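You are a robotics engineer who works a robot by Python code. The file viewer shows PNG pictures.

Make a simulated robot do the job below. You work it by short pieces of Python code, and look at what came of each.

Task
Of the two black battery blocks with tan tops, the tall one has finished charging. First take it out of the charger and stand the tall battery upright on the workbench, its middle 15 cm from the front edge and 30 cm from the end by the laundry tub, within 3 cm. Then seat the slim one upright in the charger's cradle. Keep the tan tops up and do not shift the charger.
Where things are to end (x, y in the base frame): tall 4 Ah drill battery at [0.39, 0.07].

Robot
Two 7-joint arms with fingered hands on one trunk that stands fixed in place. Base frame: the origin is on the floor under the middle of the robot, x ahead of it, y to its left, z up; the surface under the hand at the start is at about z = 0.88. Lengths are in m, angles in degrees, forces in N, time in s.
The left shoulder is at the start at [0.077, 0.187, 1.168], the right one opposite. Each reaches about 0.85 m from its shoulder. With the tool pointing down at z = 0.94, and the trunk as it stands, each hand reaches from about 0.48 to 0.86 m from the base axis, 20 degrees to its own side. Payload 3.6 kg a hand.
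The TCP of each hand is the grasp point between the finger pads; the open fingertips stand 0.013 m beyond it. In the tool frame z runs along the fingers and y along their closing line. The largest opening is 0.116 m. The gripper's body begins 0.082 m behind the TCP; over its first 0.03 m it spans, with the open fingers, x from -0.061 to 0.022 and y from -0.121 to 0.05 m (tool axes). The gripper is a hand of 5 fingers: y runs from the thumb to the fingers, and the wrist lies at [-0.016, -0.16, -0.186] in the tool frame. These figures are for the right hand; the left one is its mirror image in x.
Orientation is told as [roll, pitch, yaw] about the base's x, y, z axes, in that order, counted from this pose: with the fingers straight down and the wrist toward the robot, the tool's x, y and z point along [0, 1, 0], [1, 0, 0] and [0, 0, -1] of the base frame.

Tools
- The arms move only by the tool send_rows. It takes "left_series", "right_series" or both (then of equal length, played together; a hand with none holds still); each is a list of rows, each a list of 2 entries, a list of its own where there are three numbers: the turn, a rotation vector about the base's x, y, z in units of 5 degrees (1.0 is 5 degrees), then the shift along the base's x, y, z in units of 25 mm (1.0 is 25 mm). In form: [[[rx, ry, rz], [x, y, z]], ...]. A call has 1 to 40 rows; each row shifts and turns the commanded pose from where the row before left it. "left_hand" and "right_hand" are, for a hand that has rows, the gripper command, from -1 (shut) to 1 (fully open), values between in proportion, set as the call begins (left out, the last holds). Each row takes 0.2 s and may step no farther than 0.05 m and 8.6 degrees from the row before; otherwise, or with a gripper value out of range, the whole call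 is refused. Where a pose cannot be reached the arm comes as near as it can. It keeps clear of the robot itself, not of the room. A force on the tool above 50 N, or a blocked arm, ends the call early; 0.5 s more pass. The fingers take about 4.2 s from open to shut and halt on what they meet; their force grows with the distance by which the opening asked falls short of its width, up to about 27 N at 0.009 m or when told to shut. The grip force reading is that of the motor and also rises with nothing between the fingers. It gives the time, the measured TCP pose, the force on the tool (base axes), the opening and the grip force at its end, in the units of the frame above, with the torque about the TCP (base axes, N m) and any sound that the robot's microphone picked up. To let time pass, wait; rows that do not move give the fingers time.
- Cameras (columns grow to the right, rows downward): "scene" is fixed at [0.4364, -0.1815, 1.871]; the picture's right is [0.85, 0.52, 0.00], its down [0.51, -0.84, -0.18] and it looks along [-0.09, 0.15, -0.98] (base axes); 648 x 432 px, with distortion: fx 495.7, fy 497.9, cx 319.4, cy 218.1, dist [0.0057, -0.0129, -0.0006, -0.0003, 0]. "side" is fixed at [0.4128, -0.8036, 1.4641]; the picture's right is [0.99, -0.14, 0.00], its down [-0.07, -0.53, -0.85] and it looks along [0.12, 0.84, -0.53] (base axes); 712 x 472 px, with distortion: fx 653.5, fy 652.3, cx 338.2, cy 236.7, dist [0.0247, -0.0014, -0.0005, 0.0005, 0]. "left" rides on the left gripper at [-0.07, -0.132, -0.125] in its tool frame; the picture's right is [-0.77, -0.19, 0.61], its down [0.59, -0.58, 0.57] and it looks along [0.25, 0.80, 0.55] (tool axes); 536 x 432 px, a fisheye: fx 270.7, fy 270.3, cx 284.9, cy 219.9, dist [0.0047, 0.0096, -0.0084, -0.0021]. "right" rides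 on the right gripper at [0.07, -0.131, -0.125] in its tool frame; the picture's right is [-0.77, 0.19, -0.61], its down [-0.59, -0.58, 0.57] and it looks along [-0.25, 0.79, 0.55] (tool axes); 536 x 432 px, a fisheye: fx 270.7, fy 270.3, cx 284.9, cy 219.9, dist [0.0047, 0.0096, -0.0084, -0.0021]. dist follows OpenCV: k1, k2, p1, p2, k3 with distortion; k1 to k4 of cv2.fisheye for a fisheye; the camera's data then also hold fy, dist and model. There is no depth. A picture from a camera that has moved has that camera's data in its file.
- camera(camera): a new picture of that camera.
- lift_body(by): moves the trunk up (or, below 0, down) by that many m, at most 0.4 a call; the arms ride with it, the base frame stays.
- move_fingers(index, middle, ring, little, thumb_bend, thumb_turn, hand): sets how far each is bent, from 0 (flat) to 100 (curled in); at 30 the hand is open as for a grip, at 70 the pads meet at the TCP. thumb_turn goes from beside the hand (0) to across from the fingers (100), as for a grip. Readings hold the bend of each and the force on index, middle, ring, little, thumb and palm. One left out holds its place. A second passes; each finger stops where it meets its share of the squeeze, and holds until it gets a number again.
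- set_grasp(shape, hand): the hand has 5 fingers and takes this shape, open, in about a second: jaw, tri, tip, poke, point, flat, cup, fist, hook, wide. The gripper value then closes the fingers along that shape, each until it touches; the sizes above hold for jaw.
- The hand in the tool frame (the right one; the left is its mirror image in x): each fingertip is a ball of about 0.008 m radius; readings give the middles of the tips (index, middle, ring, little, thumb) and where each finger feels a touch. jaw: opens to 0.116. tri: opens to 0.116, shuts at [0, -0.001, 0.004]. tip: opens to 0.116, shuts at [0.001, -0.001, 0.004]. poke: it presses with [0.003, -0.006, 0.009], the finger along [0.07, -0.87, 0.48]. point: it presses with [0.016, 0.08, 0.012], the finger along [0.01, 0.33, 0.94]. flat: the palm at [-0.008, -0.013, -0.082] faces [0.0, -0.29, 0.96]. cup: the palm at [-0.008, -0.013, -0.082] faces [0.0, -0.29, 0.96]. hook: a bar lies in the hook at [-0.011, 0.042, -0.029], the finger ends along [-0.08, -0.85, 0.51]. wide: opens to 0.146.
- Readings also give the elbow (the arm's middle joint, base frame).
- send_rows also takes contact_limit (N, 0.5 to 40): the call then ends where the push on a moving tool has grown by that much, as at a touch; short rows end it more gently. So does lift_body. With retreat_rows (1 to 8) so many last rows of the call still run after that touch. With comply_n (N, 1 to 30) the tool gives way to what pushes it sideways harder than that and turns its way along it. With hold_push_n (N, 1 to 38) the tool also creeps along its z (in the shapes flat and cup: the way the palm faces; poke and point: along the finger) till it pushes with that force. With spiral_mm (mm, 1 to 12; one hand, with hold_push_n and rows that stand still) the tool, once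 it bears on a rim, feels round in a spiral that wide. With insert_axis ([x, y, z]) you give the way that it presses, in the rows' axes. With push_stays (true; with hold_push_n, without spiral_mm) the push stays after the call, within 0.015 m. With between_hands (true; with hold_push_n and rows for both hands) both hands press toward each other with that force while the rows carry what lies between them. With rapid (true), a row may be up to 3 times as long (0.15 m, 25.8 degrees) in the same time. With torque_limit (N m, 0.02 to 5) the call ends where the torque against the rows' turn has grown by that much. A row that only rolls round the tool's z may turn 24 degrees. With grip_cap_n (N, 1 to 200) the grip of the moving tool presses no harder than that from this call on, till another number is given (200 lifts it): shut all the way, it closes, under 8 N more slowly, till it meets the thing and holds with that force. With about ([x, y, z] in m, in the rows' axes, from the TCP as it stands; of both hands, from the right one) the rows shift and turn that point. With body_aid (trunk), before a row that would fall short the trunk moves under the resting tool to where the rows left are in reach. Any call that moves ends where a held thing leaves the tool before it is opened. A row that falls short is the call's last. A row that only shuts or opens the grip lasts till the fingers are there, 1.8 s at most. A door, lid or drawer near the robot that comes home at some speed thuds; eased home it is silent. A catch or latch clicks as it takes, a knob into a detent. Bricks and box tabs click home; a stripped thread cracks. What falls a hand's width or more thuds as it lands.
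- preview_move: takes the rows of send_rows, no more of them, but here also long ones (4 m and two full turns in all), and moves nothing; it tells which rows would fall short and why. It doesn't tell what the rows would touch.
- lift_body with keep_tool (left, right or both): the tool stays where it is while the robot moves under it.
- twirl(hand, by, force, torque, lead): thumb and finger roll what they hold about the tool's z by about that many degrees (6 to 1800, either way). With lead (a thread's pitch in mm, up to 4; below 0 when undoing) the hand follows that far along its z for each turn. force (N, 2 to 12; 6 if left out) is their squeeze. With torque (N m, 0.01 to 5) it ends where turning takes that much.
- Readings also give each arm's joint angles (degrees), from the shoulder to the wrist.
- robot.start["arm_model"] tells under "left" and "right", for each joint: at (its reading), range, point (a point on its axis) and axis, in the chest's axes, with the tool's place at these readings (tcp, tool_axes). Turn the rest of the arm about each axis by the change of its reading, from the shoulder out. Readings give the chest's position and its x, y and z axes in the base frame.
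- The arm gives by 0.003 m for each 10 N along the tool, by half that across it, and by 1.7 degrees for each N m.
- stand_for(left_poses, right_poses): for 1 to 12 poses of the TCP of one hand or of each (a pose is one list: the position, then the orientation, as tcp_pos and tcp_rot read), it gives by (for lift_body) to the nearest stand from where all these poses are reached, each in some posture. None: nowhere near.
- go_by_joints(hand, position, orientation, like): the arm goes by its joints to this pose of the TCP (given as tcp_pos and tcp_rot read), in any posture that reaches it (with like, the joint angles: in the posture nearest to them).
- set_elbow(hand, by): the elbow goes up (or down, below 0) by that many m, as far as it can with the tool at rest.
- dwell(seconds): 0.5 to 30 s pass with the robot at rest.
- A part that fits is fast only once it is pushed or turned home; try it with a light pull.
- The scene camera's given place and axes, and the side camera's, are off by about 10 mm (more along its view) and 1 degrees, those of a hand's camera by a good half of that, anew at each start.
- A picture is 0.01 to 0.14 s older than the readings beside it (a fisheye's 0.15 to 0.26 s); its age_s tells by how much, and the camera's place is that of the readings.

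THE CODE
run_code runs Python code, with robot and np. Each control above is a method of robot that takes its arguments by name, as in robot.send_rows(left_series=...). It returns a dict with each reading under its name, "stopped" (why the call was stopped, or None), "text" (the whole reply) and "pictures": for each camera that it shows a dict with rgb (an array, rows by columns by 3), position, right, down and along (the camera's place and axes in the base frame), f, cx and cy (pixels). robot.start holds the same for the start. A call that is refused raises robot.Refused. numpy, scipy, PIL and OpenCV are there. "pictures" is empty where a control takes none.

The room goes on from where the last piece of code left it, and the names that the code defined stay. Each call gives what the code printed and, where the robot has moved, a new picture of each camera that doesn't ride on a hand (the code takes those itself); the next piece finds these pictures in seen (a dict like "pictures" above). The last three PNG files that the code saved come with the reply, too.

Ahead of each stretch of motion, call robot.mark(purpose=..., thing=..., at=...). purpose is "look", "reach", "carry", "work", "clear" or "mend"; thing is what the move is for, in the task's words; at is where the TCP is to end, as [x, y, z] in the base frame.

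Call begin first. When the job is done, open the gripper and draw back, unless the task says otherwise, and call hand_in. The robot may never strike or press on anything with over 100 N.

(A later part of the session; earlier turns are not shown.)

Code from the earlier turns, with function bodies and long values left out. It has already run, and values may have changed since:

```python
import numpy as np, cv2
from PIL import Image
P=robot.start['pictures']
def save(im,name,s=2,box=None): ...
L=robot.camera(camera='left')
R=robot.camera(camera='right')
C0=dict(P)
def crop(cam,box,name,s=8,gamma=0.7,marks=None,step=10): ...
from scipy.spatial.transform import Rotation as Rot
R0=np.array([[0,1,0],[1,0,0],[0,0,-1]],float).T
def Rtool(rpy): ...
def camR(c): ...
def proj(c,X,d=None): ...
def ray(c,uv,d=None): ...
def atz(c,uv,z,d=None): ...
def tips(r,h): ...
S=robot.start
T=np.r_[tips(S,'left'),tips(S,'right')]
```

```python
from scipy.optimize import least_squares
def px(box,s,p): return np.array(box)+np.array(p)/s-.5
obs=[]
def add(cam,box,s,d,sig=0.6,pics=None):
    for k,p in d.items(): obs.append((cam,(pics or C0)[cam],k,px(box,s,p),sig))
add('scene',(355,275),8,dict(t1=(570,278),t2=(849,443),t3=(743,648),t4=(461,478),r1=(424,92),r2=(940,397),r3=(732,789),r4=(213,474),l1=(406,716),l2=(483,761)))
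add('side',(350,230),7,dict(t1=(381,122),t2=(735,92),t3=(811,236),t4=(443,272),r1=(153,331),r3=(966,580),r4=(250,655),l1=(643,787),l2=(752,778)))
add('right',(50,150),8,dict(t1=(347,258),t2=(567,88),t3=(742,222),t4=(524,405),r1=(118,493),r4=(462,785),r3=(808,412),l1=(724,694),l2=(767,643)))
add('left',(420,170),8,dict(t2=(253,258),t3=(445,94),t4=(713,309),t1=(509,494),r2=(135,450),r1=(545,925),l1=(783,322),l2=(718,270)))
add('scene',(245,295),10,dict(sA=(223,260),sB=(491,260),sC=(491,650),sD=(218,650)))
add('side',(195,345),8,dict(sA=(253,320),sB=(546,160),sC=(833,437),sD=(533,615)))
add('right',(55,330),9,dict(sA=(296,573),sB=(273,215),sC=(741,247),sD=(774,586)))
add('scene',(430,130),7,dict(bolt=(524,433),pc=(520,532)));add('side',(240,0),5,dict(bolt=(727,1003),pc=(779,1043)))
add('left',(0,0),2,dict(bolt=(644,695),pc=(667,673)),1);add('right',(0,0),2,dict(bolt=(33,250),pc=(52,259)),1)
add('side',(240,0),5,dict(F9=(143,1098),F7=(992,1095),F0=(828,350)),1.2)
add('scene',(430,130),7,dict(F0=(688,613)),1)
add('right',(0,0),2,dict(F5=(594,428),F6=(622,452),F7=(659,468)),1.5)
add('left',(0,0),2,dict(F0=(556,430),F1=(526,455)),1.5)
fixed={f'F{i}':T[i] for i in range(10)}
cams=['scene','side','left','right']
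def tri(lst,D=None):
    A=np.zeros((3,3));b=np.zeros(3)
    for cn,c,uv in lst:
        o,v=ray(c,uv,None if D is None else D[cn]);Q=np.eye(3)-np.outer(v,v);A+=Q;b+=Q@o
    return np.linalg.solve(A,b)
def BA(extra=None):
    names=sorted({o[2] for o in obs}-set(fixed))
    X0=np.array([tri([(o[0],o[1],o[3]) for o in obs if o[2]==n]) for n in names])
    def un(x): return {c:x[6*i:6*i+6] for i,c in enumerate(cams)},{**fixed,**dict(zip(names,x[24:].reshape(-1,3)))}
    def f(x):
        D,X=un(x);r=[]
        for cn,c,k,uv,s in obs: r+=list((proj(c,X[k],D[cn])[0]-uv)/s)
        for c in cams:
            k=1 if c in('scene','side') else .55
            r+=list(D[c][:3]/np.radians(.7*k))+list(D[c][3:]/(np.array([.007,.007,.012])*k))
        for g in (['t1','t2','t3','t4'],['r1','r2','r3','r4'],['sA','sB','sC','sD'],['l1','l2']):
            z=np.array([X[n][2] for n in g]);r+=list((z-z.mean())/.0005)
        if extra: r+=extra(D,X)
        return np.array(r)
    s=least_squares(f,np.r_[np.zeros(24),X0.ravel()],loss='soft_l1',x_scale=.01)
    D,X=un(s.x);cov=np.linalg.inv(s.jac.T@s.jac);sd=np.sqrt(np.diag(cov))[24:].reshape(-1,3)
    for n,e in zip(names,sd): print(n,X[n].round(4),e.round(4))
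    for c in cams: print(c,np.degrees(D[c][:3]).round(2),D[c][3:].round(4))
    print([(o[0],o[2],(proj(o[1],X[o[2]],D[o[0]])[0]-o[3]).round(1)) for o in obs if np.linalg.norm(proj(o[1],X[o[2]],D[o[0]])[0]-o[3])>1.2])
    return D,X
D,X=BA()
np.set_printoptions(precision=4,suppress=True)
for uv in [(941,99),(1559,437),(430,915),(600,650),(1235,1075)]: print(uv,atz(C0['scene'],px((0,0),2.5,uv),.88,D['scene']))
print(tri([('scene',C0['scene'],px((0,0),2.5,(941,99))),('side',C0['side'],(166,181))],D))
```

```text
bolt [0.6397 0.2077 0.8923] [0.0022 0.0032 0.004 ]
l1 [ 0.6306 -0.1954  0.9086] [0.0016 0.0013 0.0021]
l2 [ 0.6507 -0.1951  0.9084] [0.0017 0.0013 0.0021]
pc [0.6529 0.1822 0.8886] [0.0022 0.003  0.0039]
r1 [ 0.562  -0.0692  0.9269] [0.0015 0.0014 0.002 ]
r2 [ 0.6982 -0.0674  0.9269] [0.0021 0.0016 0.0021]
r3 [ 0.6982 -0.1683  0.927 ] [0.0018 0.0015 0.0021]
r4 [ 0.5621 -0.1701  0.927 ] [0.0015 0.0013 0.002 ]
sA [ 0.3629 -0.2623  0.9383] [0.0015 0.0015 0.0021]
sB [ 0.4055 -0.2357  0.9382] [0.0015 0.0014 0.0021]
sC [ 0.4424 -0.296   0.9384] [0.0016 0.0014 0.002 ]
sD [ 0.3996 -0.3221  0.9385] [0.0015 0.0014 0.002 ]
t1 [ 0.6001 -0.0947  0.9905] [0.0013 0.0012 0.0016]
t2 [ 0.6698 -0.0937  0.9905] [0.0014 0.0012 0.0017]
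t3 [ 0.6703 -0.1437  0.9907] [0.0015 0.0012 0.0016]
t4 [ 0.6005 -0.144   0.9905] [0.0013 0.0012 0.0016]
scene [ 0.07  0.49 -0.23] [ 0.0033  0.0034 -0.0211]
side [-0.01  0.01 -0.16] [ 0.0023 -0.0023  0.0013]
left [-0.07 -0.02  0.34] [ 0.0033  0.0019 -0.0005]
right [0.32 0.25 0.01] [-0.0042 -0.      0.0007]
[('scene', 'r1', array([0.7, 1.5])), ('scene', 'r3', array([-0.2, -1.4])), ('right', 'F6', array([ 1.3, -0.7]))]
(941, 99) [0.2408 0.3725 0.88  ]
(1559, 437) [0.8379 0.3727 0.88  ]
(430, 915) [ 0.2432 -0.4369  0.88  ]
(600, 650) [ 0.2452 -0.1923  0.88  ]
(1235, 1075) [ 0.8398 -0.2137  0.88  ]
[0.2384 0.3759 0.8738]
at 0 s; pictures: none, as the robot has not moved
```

```python
from scipy.spatial import ConvexHull
def rbox(c,yaw,size,z0,z1,r=0.005):
    g=np.random.RandomState(0).randn(300,3);g/=np.linalg.norm(g,axis=1)[:,None]
    pts=np.concatenate([np.array([sx*(size[0]/2-r),sy*(size[1]/2-r),z])+g*r for sx in(-1,1) for sy in(-1,1) for z in(z0+r,z1-r)])
    return pts@Rot.from_euler('z',yaw,degrees=True).as_matrix().T+[c[0],c[1],0]
def sil(c,pts,d):
    p=proj(c,pts,d);h=ConvexHull(p).vertices;return p[np.r_[h,h[0]]]
def rect(c,yaw,size,z,n=8):
    q=np.array([[-1,1],[1,1],[1,-1],[-1,-1],[-1,1]])*np.array(size)/2
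    q=np.concatenate([np.linspace(q[i],q[i+1],n) for i in range(4)])
    return np.c_[q,np.zeros(len(q))]@Rot.from_euler('z',yaw,degrees=True).as_matrix().T+[c[0],c[1],z]
sc=np.mean([X[k] for k in('sA','sB','sC','sD')],0);u=(X['sC']+X['sD']-X['sA']-X['sB']);u/=np.linalg.norm(u);syaw=np.degrees(np.arctan2(u[1],u[0]))
tc=np.mean([X[f't{i}'] for i in(1,2,3,4)],0);rc=np.mean([X[f'r{i}'] for i in(1,2,3,4)],0)
print(sc,syaw,tc,rc)
sb=sc-u*.0075; tb=tc-[.0075,0,0]
print(sb,tb)
def ov(cn,c):
    d=D[cn]
    return [(sil(c,rbox(sb,syaw,(.11,.074),.878,.930),d),(255,0,0)),(proj(c,rect(sc,syaw,(.07,.05),sc[2]),d),(0,255,0)),
    (sil(c,rbox(tb,.5,(.11,.074),.908,.9825),d),(255,0,0)),(proj(c,rect(tc,.5,(.07,.05),tc[2]),d),(0,255,0)),
    (proj(c,rect(rc,.5,(.136,.101),rc[2]),d),(0,255,255)),(proj(c,rect(rc,.5,(.124,.089),rc[2]),d),(0,255,255))]
crop(C0['scene'],(250,275,485,405),'a.png',s=6,marks=ov('scene',C0['scene']))
crop(C0['side'],(195,230,515,472),'b.png',s=5,marks=ov('side',C0['side']))
crop(C0['right'],(50,150,180,415),'c.png',s=5,marks=ov('right',C0['right']))
```

```text
[ 0.4026 -0.279   0.9384] -58.50259223368574 [ 0.6352 -0.119   0.9906] [ 0.6301 -0.1187  0.9269]
[ 0.3987 -0.2726  0.9383] [ 0.6277 -0.119   0.9906]
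at 0 s; pictures: a.png, b.png, c.png
```

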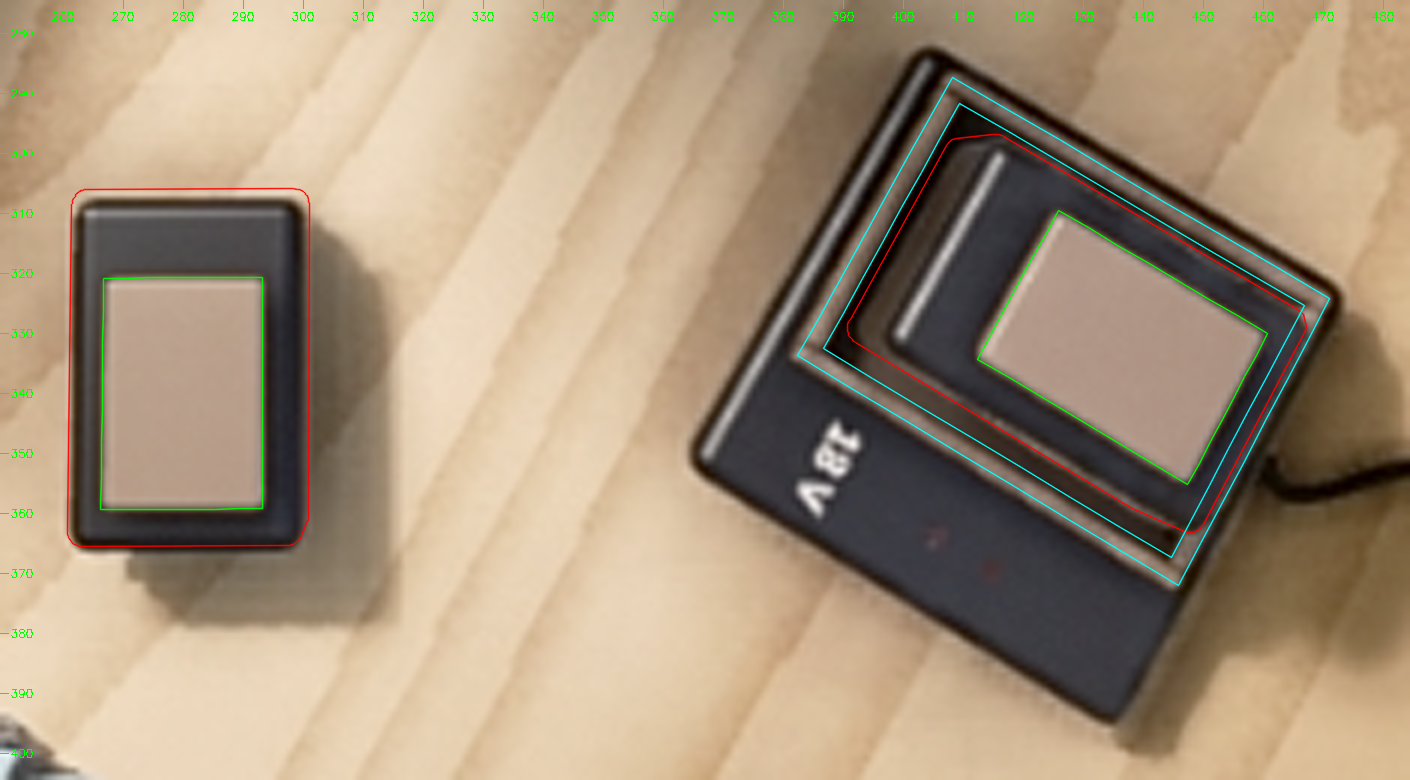

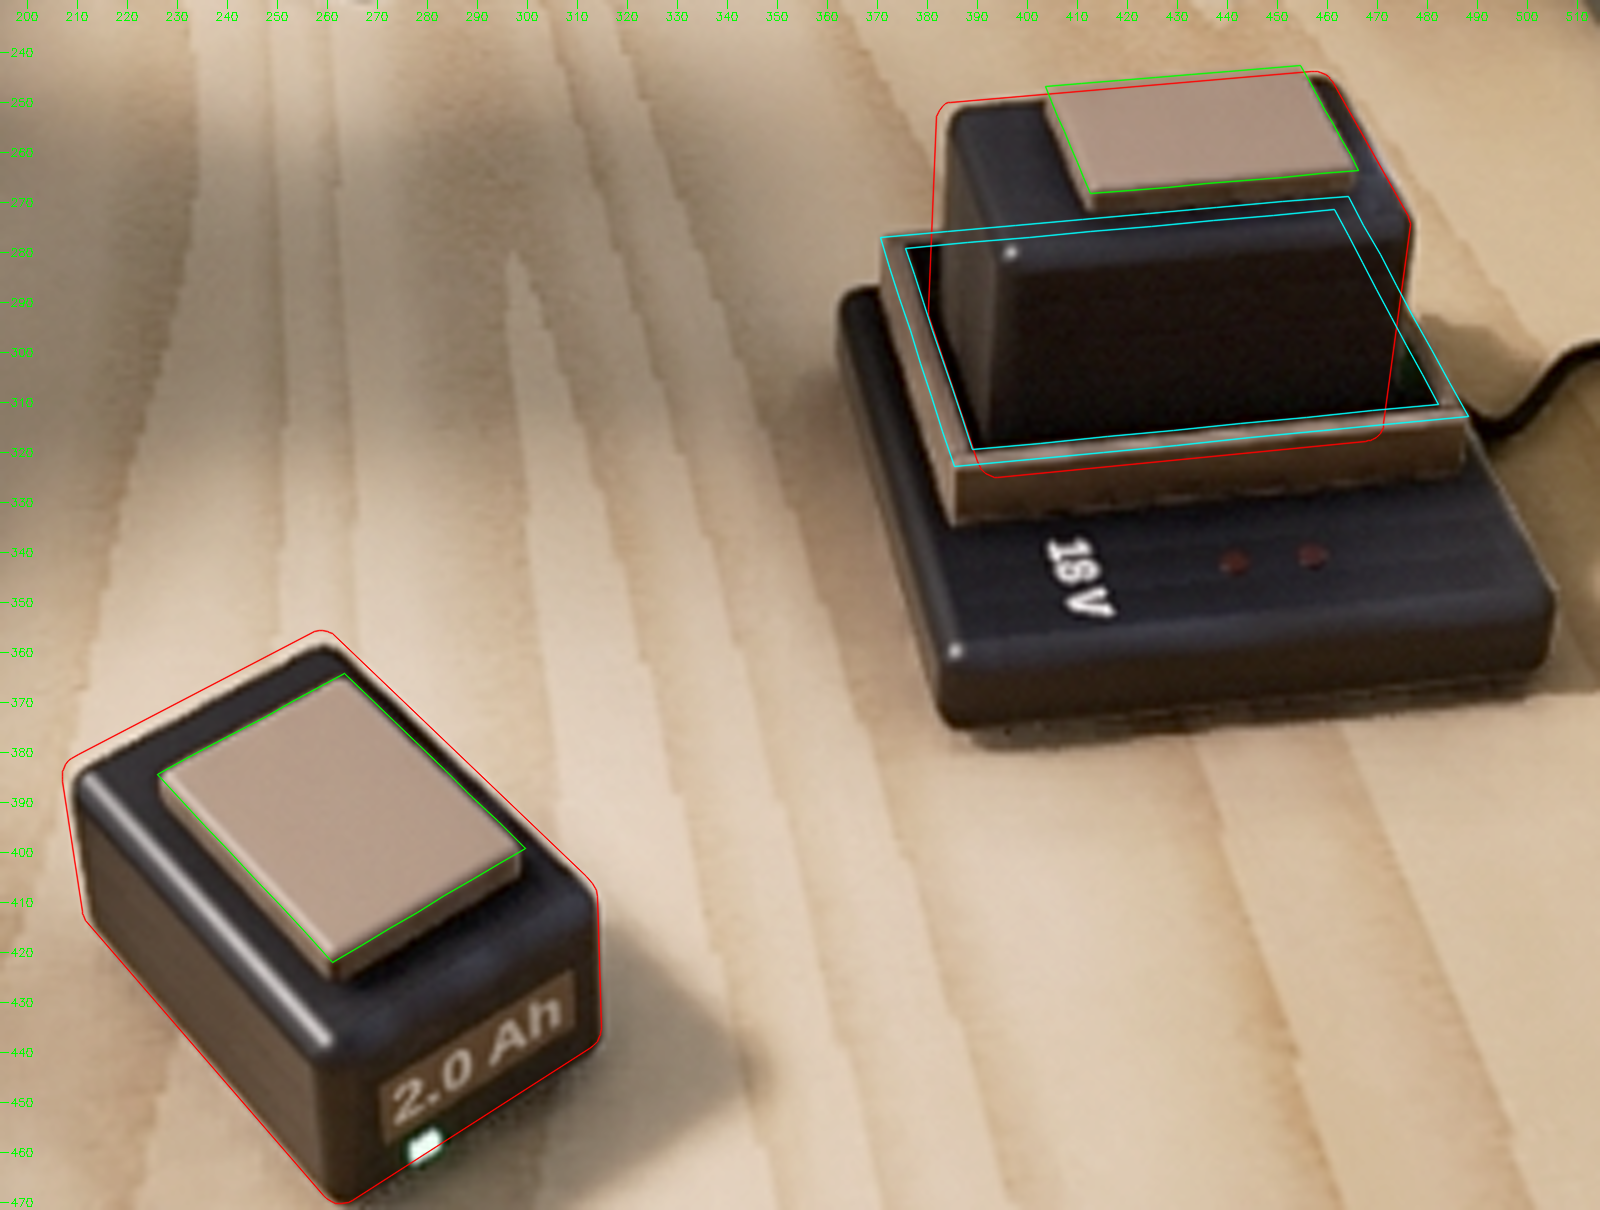

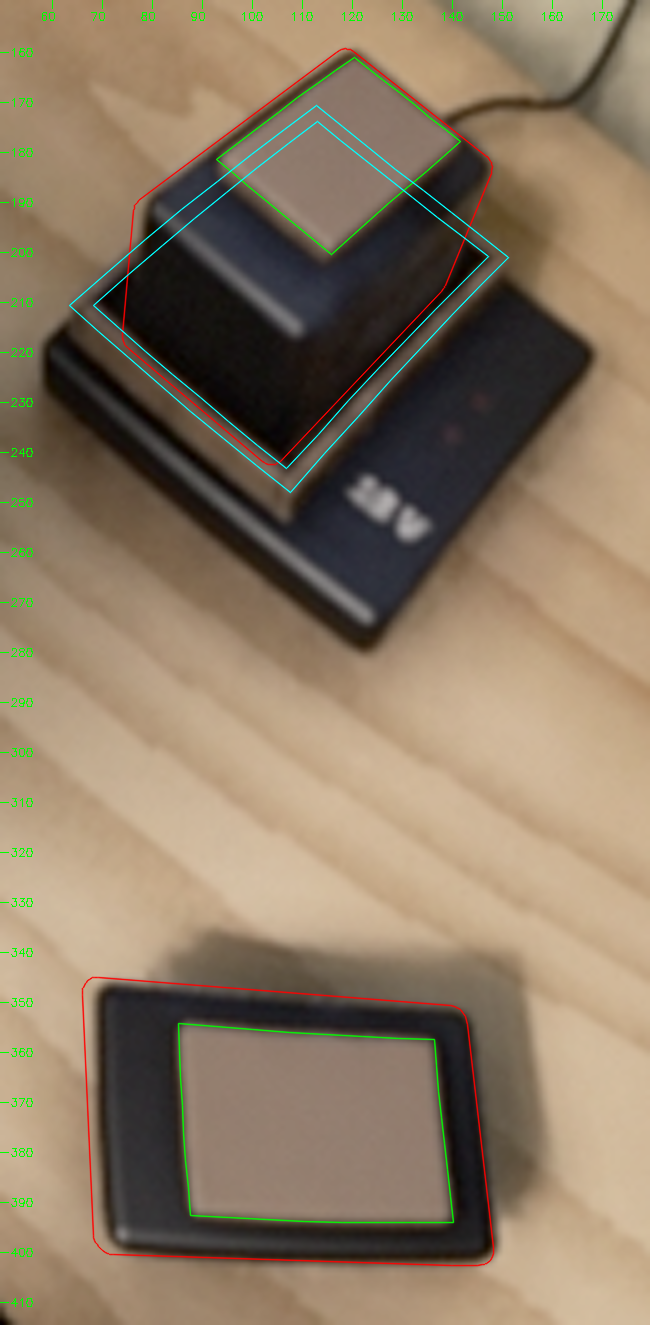

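```python
from scipy.interpolate import BSpline
sb=sc-u*.005; tb=tc-[.005,0,0]
def path(ctrl,n,ease=True):
    # ctrl: rows of x,y,z,yaw ; clamped B-spline, even pace with soft ends
    ctrl=np.array(ctrl,float);m=len(ctrl);k=min(2,m-1)
    t=np.r_[[0]*k,np.linspace(0,1,m-k+1),[1]*k];q=BSpline(t,ctrl,k)(np.linspace(0,1,600))
    dl=np.linalg.norm(np.diff(q,axis=0)*[1,1,1,.004],axis=1);s=np.r_[0,np.cumsum(dl)]
    w=np.ones(n)
    if ease and n>=5: w[0]=w[-1]=.35;w[1]=w[-2]=.7
    a=np.r_[0,np.cumsum(w)]/w.sum()*s[-1]
    return np.array([np.interp(a,s,q[:,i]) for i in range(4)]).T
def rows(q): return [[[0,0,float(d[3]/5)],[float(v/.025) for v in d[:3]]] for d in np.diff(q,axis=0)]
def cur(r): return np.r_[r['right_tcp_pos'],r['right_tcp_rot'][2]]
q=np.array([cur(S),[.626,-.119,1.04,90.5],[.626,-.119,.962,90.5],[.626,-.119,1.02,90.5],[.388,.072,.98,80],[.388,.072,.932,80],[.388,.072,1.01,80],[.40,-.275,1.0,31.5],[.40,-.275,.92,31.5],[.40,-.275,1.0,31.5],[.626,-.119,1.0,90.5],[.626,-.119,.95,90.5]])
print(robot.preview_move(right_series=rows(q))['text'])
AM=S['arm_model']['right'];CP=np.array(S['chest position']);CA=np.array(S['chest axes']).T
def fk(j):
    Rm=np.eye(3);t=np.zeros(3);pts=[]
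    for i in range(7):
        p=np.array(AM['point'][i]);a=np.array(AM['axis'][i]);pts.append(Rm@p+t)
        Ri=Rot.from_rotvec(a/np.linalg.norm(a)*np.radians(j[i]-AM['at'][i])).as_matrix()
        t=Rm@(p-Ri@p)+t;Rm=Rm@Ri
    return CP+CA@(Rm@np.array(AM['tcp'])+t),CA@Rm@np.array(AM['tool_axes']).T,CP+np.array(pts)@CA.T
j=np.array(AM['at']);rg=np.array(AM['range'])
for i in range(1,len(q)):
    for p in np.linspace(q[i-1],q[i],8)[1:]:
        j0=j.copy()
        def f(j):
            t,Rm,_=fk(j);return np.r_[(t-p[:3])*1000,Rot.from_matrix(Rm@Rtool([0,0,p[3]]).T).as_rotvec()*200,(j-j0)*.02]
        s=least_squares(f,j,bounds=(rg[:,0],rg[:,1]));j=s.x
    print(q[i],j.round(0),round(s.cost,2),'elbow',fk(j)[2][3].round(2))
for y in(.23,.25,.27):
    for uv in[(513,5),(518,40),(535,135)]:
        o,v=ray(C0['scene'],uv,D['scene']);print(y,(o+v*(y-o[1])/v[1]).round(3))
for uv,z in[((256,397),.88),((280,310),.93),((358,368),1.05),((358,368),1.0)]: print(atz(C0['right'],uv,z,D['right']))
```

```text
every row is in reach
right fingertips at the last pose, as now bent (base frame): [[0.615, -0.053, 0.945], [0.634, -0.053, 0.945], [0.652, -0.052, 0.95], [0.668, -0.052, 0.97], [0.625, -0.186, 0.946]]
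[ 0.626 -0.119  1.04  90.5  ] [ 80.  40. -25.  45. 100. -98. -68.] 0.22 elbow [ 0.37 -0.3   1.14]
[ 0.626 -0.119  0.962 90.5  ] [ 72.  38. -26.  47.  99. -93. -73.] 0.0 elbow [ 0.36 -0.3   1.1 ]
[ 0.626 -0.119  1.02  90.5  ] [ 77.  40. -26.  46. 100. -96. -69.] 0.0 elbow [ 0.37 -0.3   1.13]
[ 0.388  0.072  0.98  80.   ] [ 54.  37. -32. 127.  74. -77.   2.] 0.04 elbow [ 0.31 -0.32  1.01]
[ 0.388  0.072  0.932 80.   ] [ 48.  37. -36. 126.  69. -73.  -3.] 0.0 elbow [ 0.29 -0.33  0.98]
[ 0.388  0.072  1.01  80.   ] [ 58.  37. -30. 127.  77. -79.   4.] 0.0 elbow [ 0.33 -0.32  1.03]
[ 0.4   -0.275  1.    31.5  ] [  2.  58.  34. 136.  83. -83.   1.] 0.02 elbow [ 0.07 -0.47  1.  ]
[ 0.4   -0.275  0.92  31.5  ] [ -5.  49.  27. 135.  73. -76.  -9.] 0.0 elbow [ 0.03 -0.44  0.96]
[ 0.4   -0.275  1.    31.5  ] [  2.  58.  34. 136.  83. -83.   1.] 0.0 elbow [ 0.07 -0.47  1.  ]
[ 0.626 -0.119  1.    90.5  ] [  74.   35.  -15.   47.   89. -100.  -70.] 0.2 elbow [ 0.37 -0.29  1.1 ]
[ 0.626 -0.119  0.95  90.5  ] [ 69.  34. -15.  46.  88. -97. -74.] 0.0 elbow [ 0.36 -0.29  1.08]
0.23 [0.453 0.23  1.357]
0.23 [0.482 0.23  1.305]
0.23 [0.596 0.23  1.113]
0.25 [0.454 0.25  1.331]
0.25 [0.484 0.25  1.276]
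0.25 [0.603 0.25  1.076]
0.27 [0.454 0.27  1.305]
0.27 [0.486 0.27  1.248]
0.27 [0.61  0.27  1.039]
[ 0.4888 -0.5173  0.88  ]
[ 0.656 -0.491  0.93 ]
[ 0.5386 -0.5879  1.05  ]
[ 0.5723 -0.6466  1.    ]
at 0 s; pictures: scene, side
```

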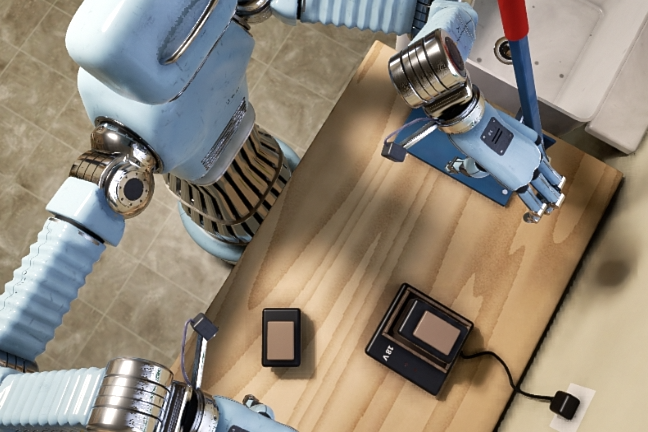

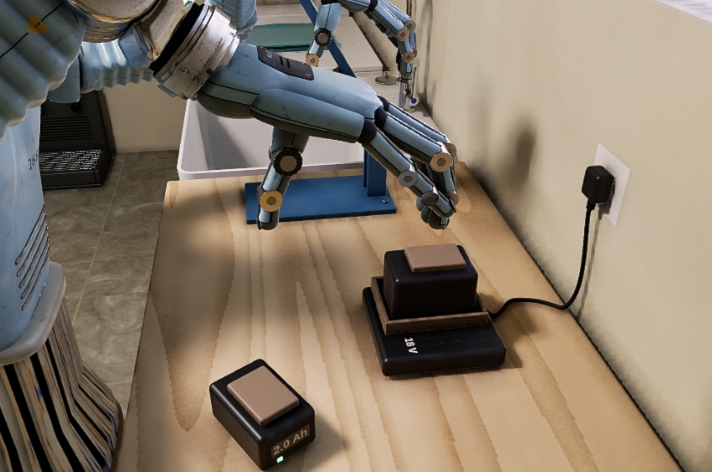

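```python
def show(r):
    print('stopped:',r['stopped'])
    for k in r:
        if k.startswith('right_') or k in('time_s','left_tcp_pos','left_wrist_force','chest position') or 'sound' in k: print(' ',k,r[k])
    for l in r['text'].split('\n'):
        if not l.startswith(('left_','right_','chest','trunk','time_s')): print('  >',l)
cmd=cur(S)
def go(ctrl,n,extra=0,ease=True,**kw):
    global cmd,last
    q=path([cmd]+list(ctrl),n,ease);rw=rows(q)+[[[0,0,0],[0,0,0]]]*extra
    last=robot.send_rows(right_series=rw,**kw)
    cmd=q[-1] if not last['stopped'] else cur(last)
    show(last);return last
robot.mark(purpose='reach',thing='tall battery',at=[.626,-.119,.964])
r=go([[.626,-.119,1.13,90.5],[.626,-.119,1.02,90.5]],15)
H=robot.camera(camera='right')['pictures']['right']
def ov(cn,c):
    d=D[cn]
    return [(sil(c,rbox(tb,.5,(.108,.072),.908,.9825),d),(255,0,0)),(proj(c,rect(tc,.5,(.07,.05),tc[2]),d),(0,255,0)),
    (proj(c,rect(rc,.5,(.136,.101),rc[2]),d),(0,255,255))]+[([p],(255,0,0)) for p in proj(c,tips(last,'right'),d)]
crop(H,(0,0,536,432),'a.png',s=3,marks=ov('right',H),step=50)
```

```text
stopped: None
  time_s 3.5
  left_tcp_pos [0.567, 0.0902, 1.1761]
  left_wrist_force [0.0, 0.0, -0.2]
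  right_tcp_pos [0.6252, -0.1179, 1.0199]
  right_tcp_rot [0.0, 0.4, 90.5]
  right_wrist_force [0.0, -1.2, 0.3]
  right_moment [0.02, 0.03, 0.06]
  right_grip_width 0.1158
  right_grasp_force 0.0
  right_shape jaw
  right_bend [30.0, 30.0, 30.0, 30.0, 30.0, 98.0]
  right_finger forces [0.0, 0.0, 0.0, 0.1, 0.0, 0.0]
  right_fingertips [[0.0085, 0.0654, 0.0046], [-0.0102, 0.0663, 0.0046], [-0.0278, 0.0658, 0.0], [-0.044, 0.0662, -0.0201], [0.0004, -0.0673, 0.0049]]
  right_joint angles [77.7, 40.2, -27.3, 46.1, 100.9, -95.8, -69.5]
  right_elbow [0.3639, -0.3028, 1.1297]
  chest position [0.0367, -0.0009, 1.1552]
  > right joints allow a turn about the tool's z of: [170.0, 0.0]
at 4 s; pictures: scene, side, a.png
```

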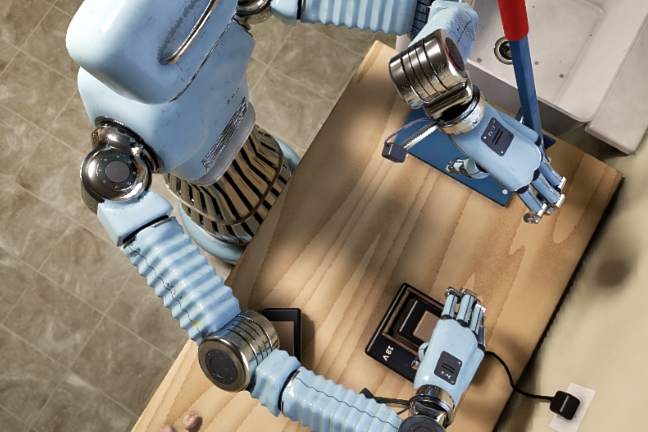

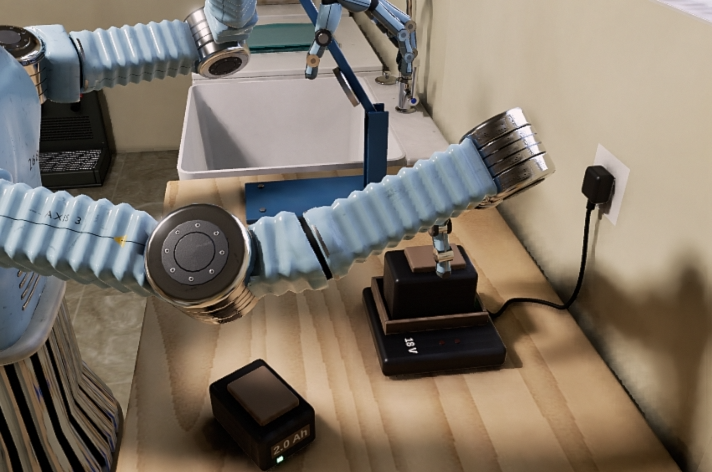

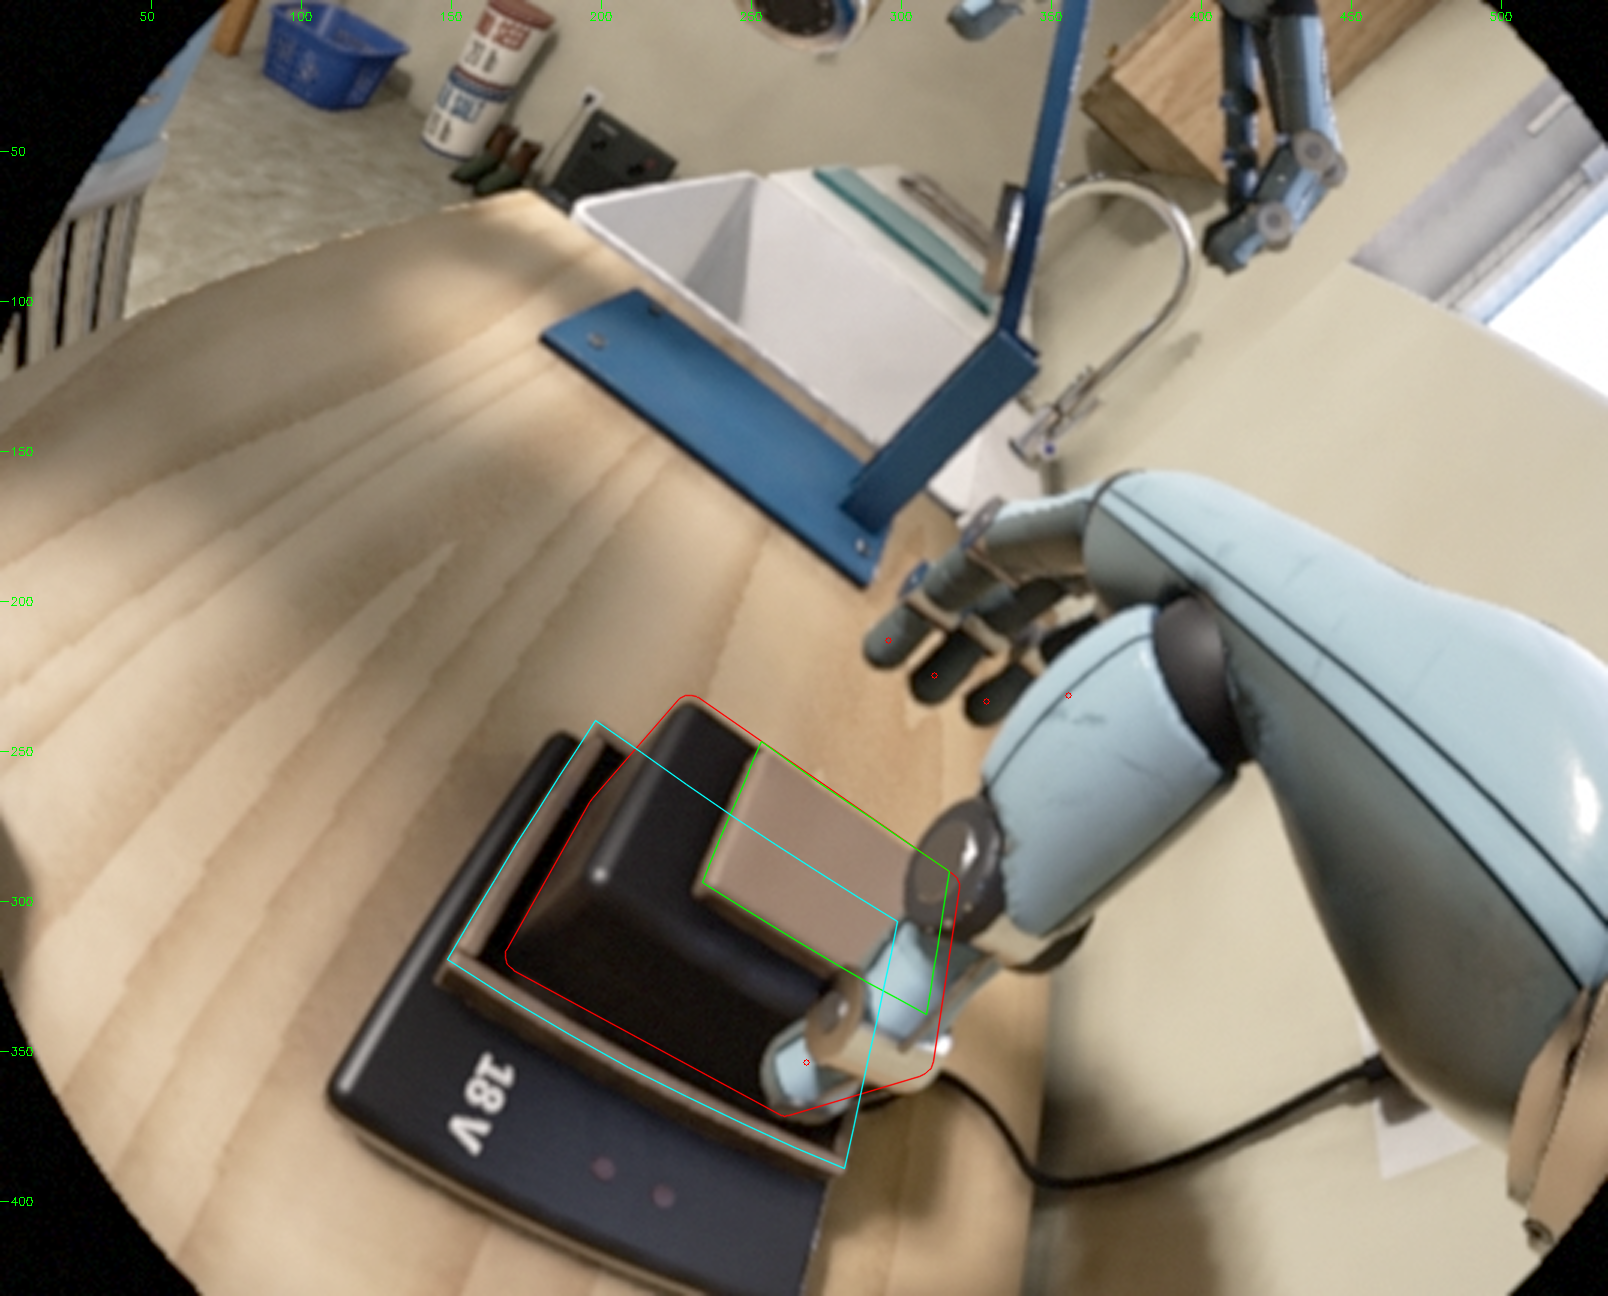

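```python
H1=H
r=go([[.626,-.119,.964,90.5]],5)
r=robot.send_rows(right_series=[[[0,0,0],[0,0,0]]]*2,right_hand=-1);last=r;show(r)
print(tips(r,'right'))
H=robot.camera(camera='right')['pictures']['right']
crop(H,(0,0,536,432),'a.png',s=3,marks=ov('right',H),step=50)
```

```text
stopped: None
  time_s 4.9
  left_tcp_pos [0.567, 0.0904, 1.176]
  left_wrist_force [-0.3, -0.2, -0.2]
  right_tcp_pos [0.6263, -0.1182, 0.9613]
  right_tcp_rot [0.1, 0.4, 90.5]
  right_wrist_force [-0.2, -1.0, -0.1]
  right_moment [0.0, 0.03, 0.01]
  right_grip_width 0.1158
  right_grasp_force 0.1
  right_shape jaw
  right_bend [30.0, 30.0, 30.0, 30.0, 30.0, 98.0]
  right_finger forces [0.0, 0.0, 0.0, 0.1, 0.0, 0.0]
  right_fingertips [[0.0085, 0.0654, 0.0046], [-0.0102, 0.0663, 0.0046], [-0.0278, 0.0658, 0.0], [-0.044, 0.0662, -0.0201], [0.0004, -0.0673, 0.0049]]
  right_joint angles [72.3, 38.5, -27.2, 46.4, 99.2, -92.4, -73.5]
  right_elbow [0.3608, -0.3026, 1.0964]
  chest position [0.0367, -0.001, 1.1552]
  > right joints allow a turn about the tool's z of: [180.0, 0.0]
stopped: None
  time_s 7.2
  left_tcp_pos [0.5671, 0.089, 1.1757]
  left_wrist_force [0.4, -0.1, -0.5]
  right_tcp_pos [0.6242, -0.1177, 0.9634]
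  right_tcp_rot [-0.1, -0.2, 90.7]
  right_wrist_force [0.3, -1.9, 0.8]
  right_mean force [-0.17, -0.18, 0.1]
  right_moment [0.25, -0.04, 0.06]
  right_grip_width 0.0859
  right_grasp_force 27.3
  right_shape jaw
  right_bend [44.0, 44.0, 45.0, 47.0, 39.0, 99.0]
  right_finger forces [14.2, 7.2, 4.8, 2.7, 30.7, 0.0]
  right_fingertips [[0.0077, 0.0451, 0.0054], [-0.0094, 0.0461, 0.0037], [-0.0279, 0.0448, -0.0004], [-0.0453, 0.0442, -0.0157], [0.0001, -0.0511, 0.0056]]
  right_touch [[0.0075, 0.0411, 0.0044], [-0.01, 0.04, 0.0039], [-0.0271, 0.0396, 0.0006], [-0.044, 0.0384, -0.0159], [0.0024, -0.0328, -0.022]]
  right_joint angles [72.2, 38.5, -26.9, 46.3, 99.6, -92.5, -73.8]
  right_elbow [0.3591, -0.3032, 1.0999]
  chest position [0.0366, -0.0012, 1.1552]
  > right joints allow a turn about the tool's z of: [180.0, 0.0]
[[ 0.616  -0.0727  0.9581]
 [ 0.633  -0.0715  0.9599]
 [ 0.6515 -0.0726  0.964 ]
 [ 0.6689 -0.073   0.9793]
 [ 0.6247 -0.1688  0.9576]]
at 7 s; pictures: scene, side, a.png
```

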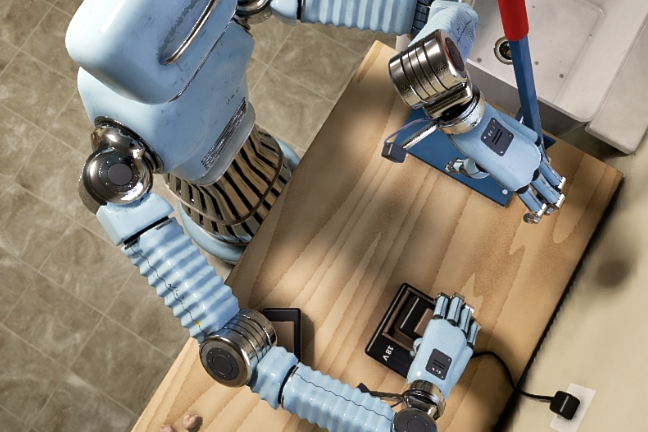

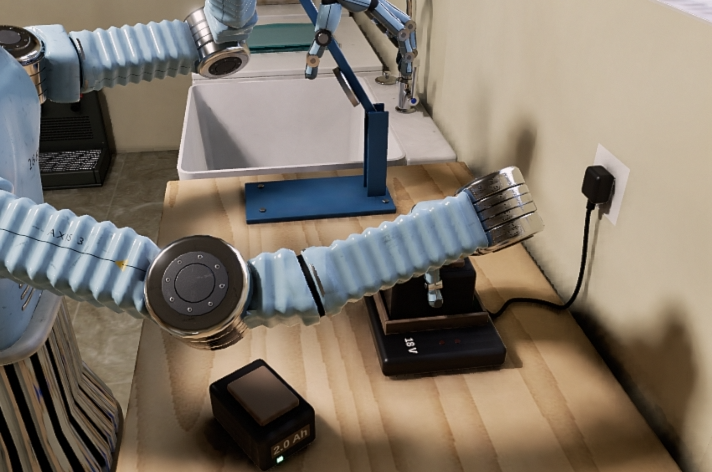

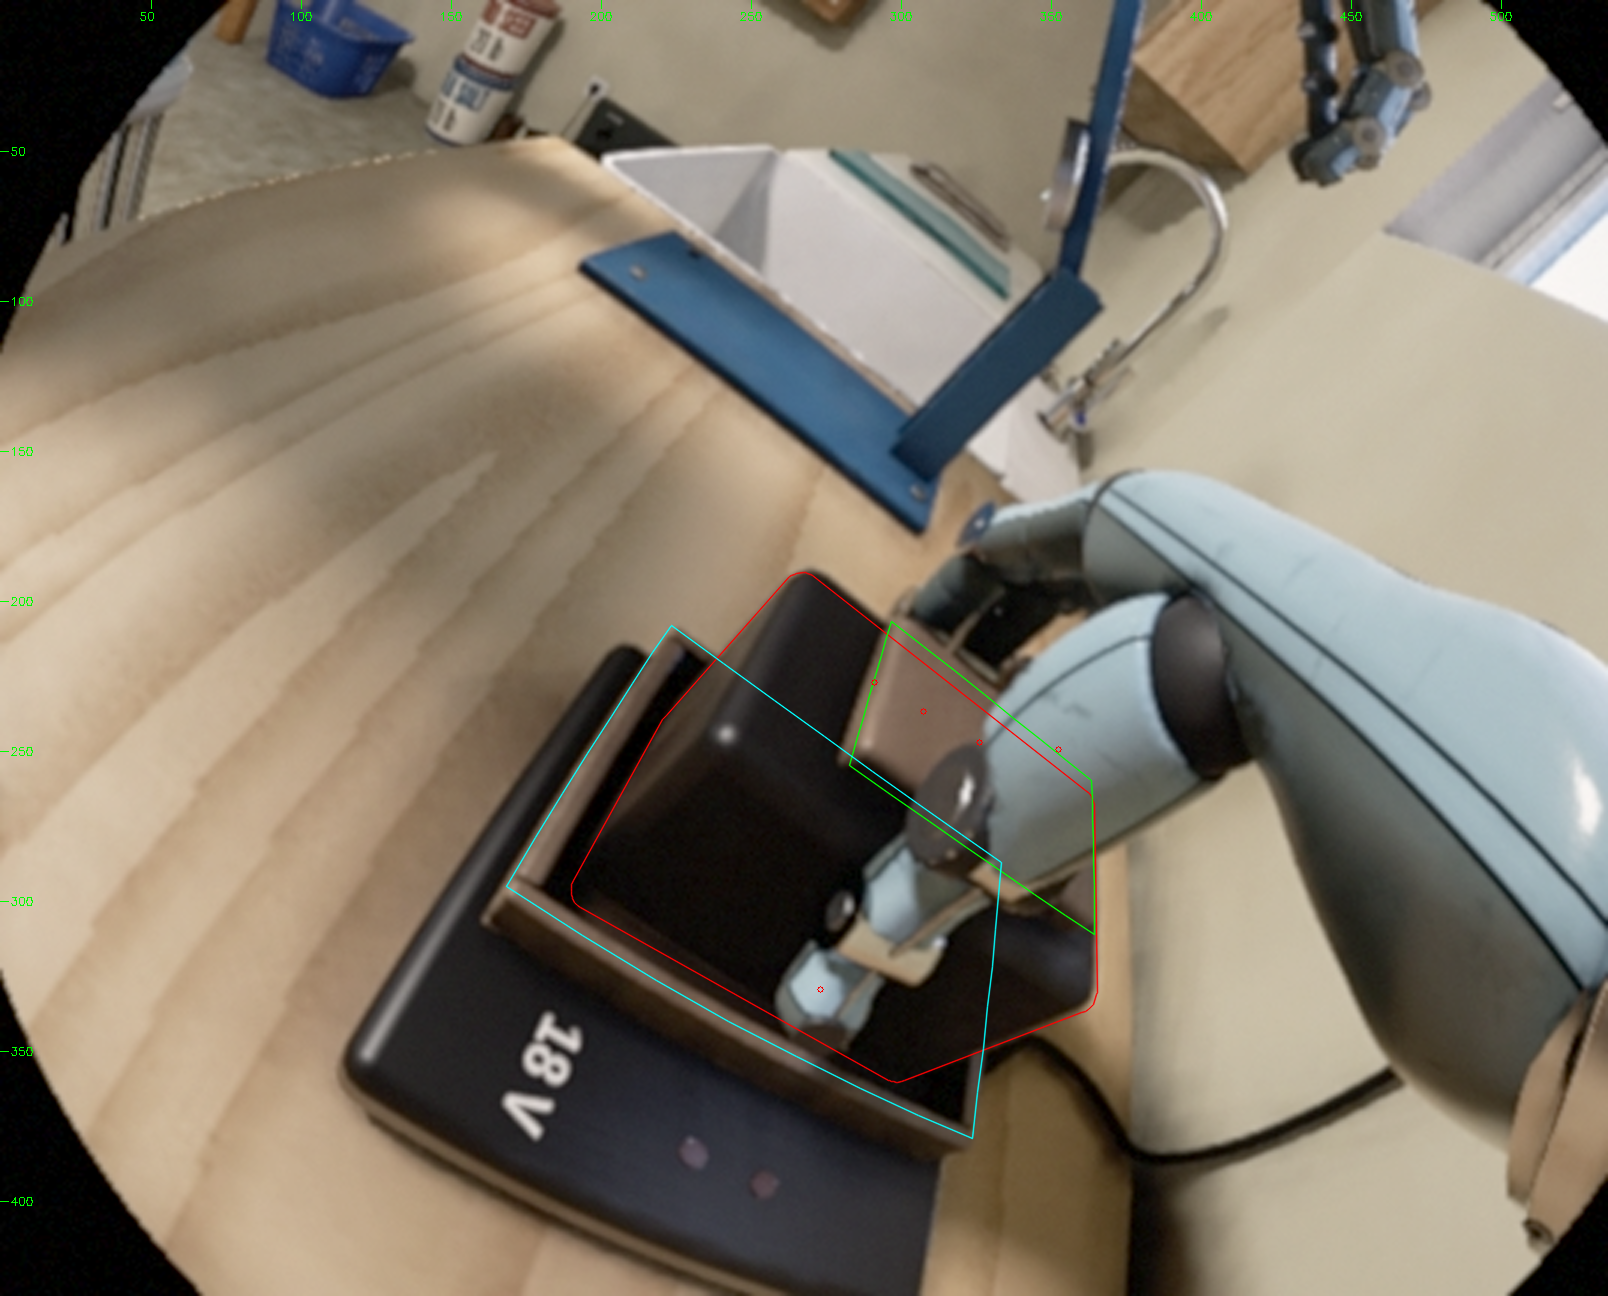

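```python
H2=H;g1=r
robot.mark(purpose='carry',thing='tall battery',at=[.386,.072,.934])
r=go([[.626,-.119,.979,90.5]],3,ease=False)
H=robot.camera(camera='right')['pictures']['right']
crop(H,(0,0,536,432),'a.png',s=3,marks=ov('right',H2)[:2]+ov('right',H)[2:],step=50)
```

```text
stopped: None
  time_s 8.9
  left_tcp_pos [0.5674, 0.0895, 1.176]
  left_wrist_force [-0.5, 0.2, 0.4]
  right_tcp_pos [0.6251, -0.1184, 0.9792]
  right_tcp_rot [0.3, 0.3, 90.6]
  right_wrist_force [-0.6, 0.4, -7.3]
  right_moment [-0.06, 0.0, 0.01]
  right_grip_width 0.0863
  right_grasp_force 27.4
  right_shape jaw
  right_bend [44.0, 44.0, 45.0, 47.0, 40.0, 99.0]
  right_finger forces [14.4, 7.2, 4.7, 3.4, 30.0, 0.1]
  right_fingertips [[0.0086, 0.0449, 0.0052], [-0.01, 0.0456, 0.0046], [-0.0279, 0.0448, -0.0004], [-0.0453, 0.0442, -0.0157], [0.0003, -0.0498, 0.0047]]
  right_touch [[0.0085, 0.0414, 0.0053], [-0.0102, 0.0392, 0.0049], [-0.0284, 0.0392, -0.0002], [-0.0437, 0.0391, -0.0166], [0.0028, -0.0333, -0.0212]]
  right_joint angles [73.4, 39.0, -26.7, 47.0, 99.5, -93.6, -72.0]
  right_elbow [0.3584, -0.3008, 1.1061]
  chest position [0.0369, 0.0002, 1.1556]
  > right joints allow a turn about the tool's z of: [180.0, -10.0]
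at 9 s; pictures: scene, side, a.png
```

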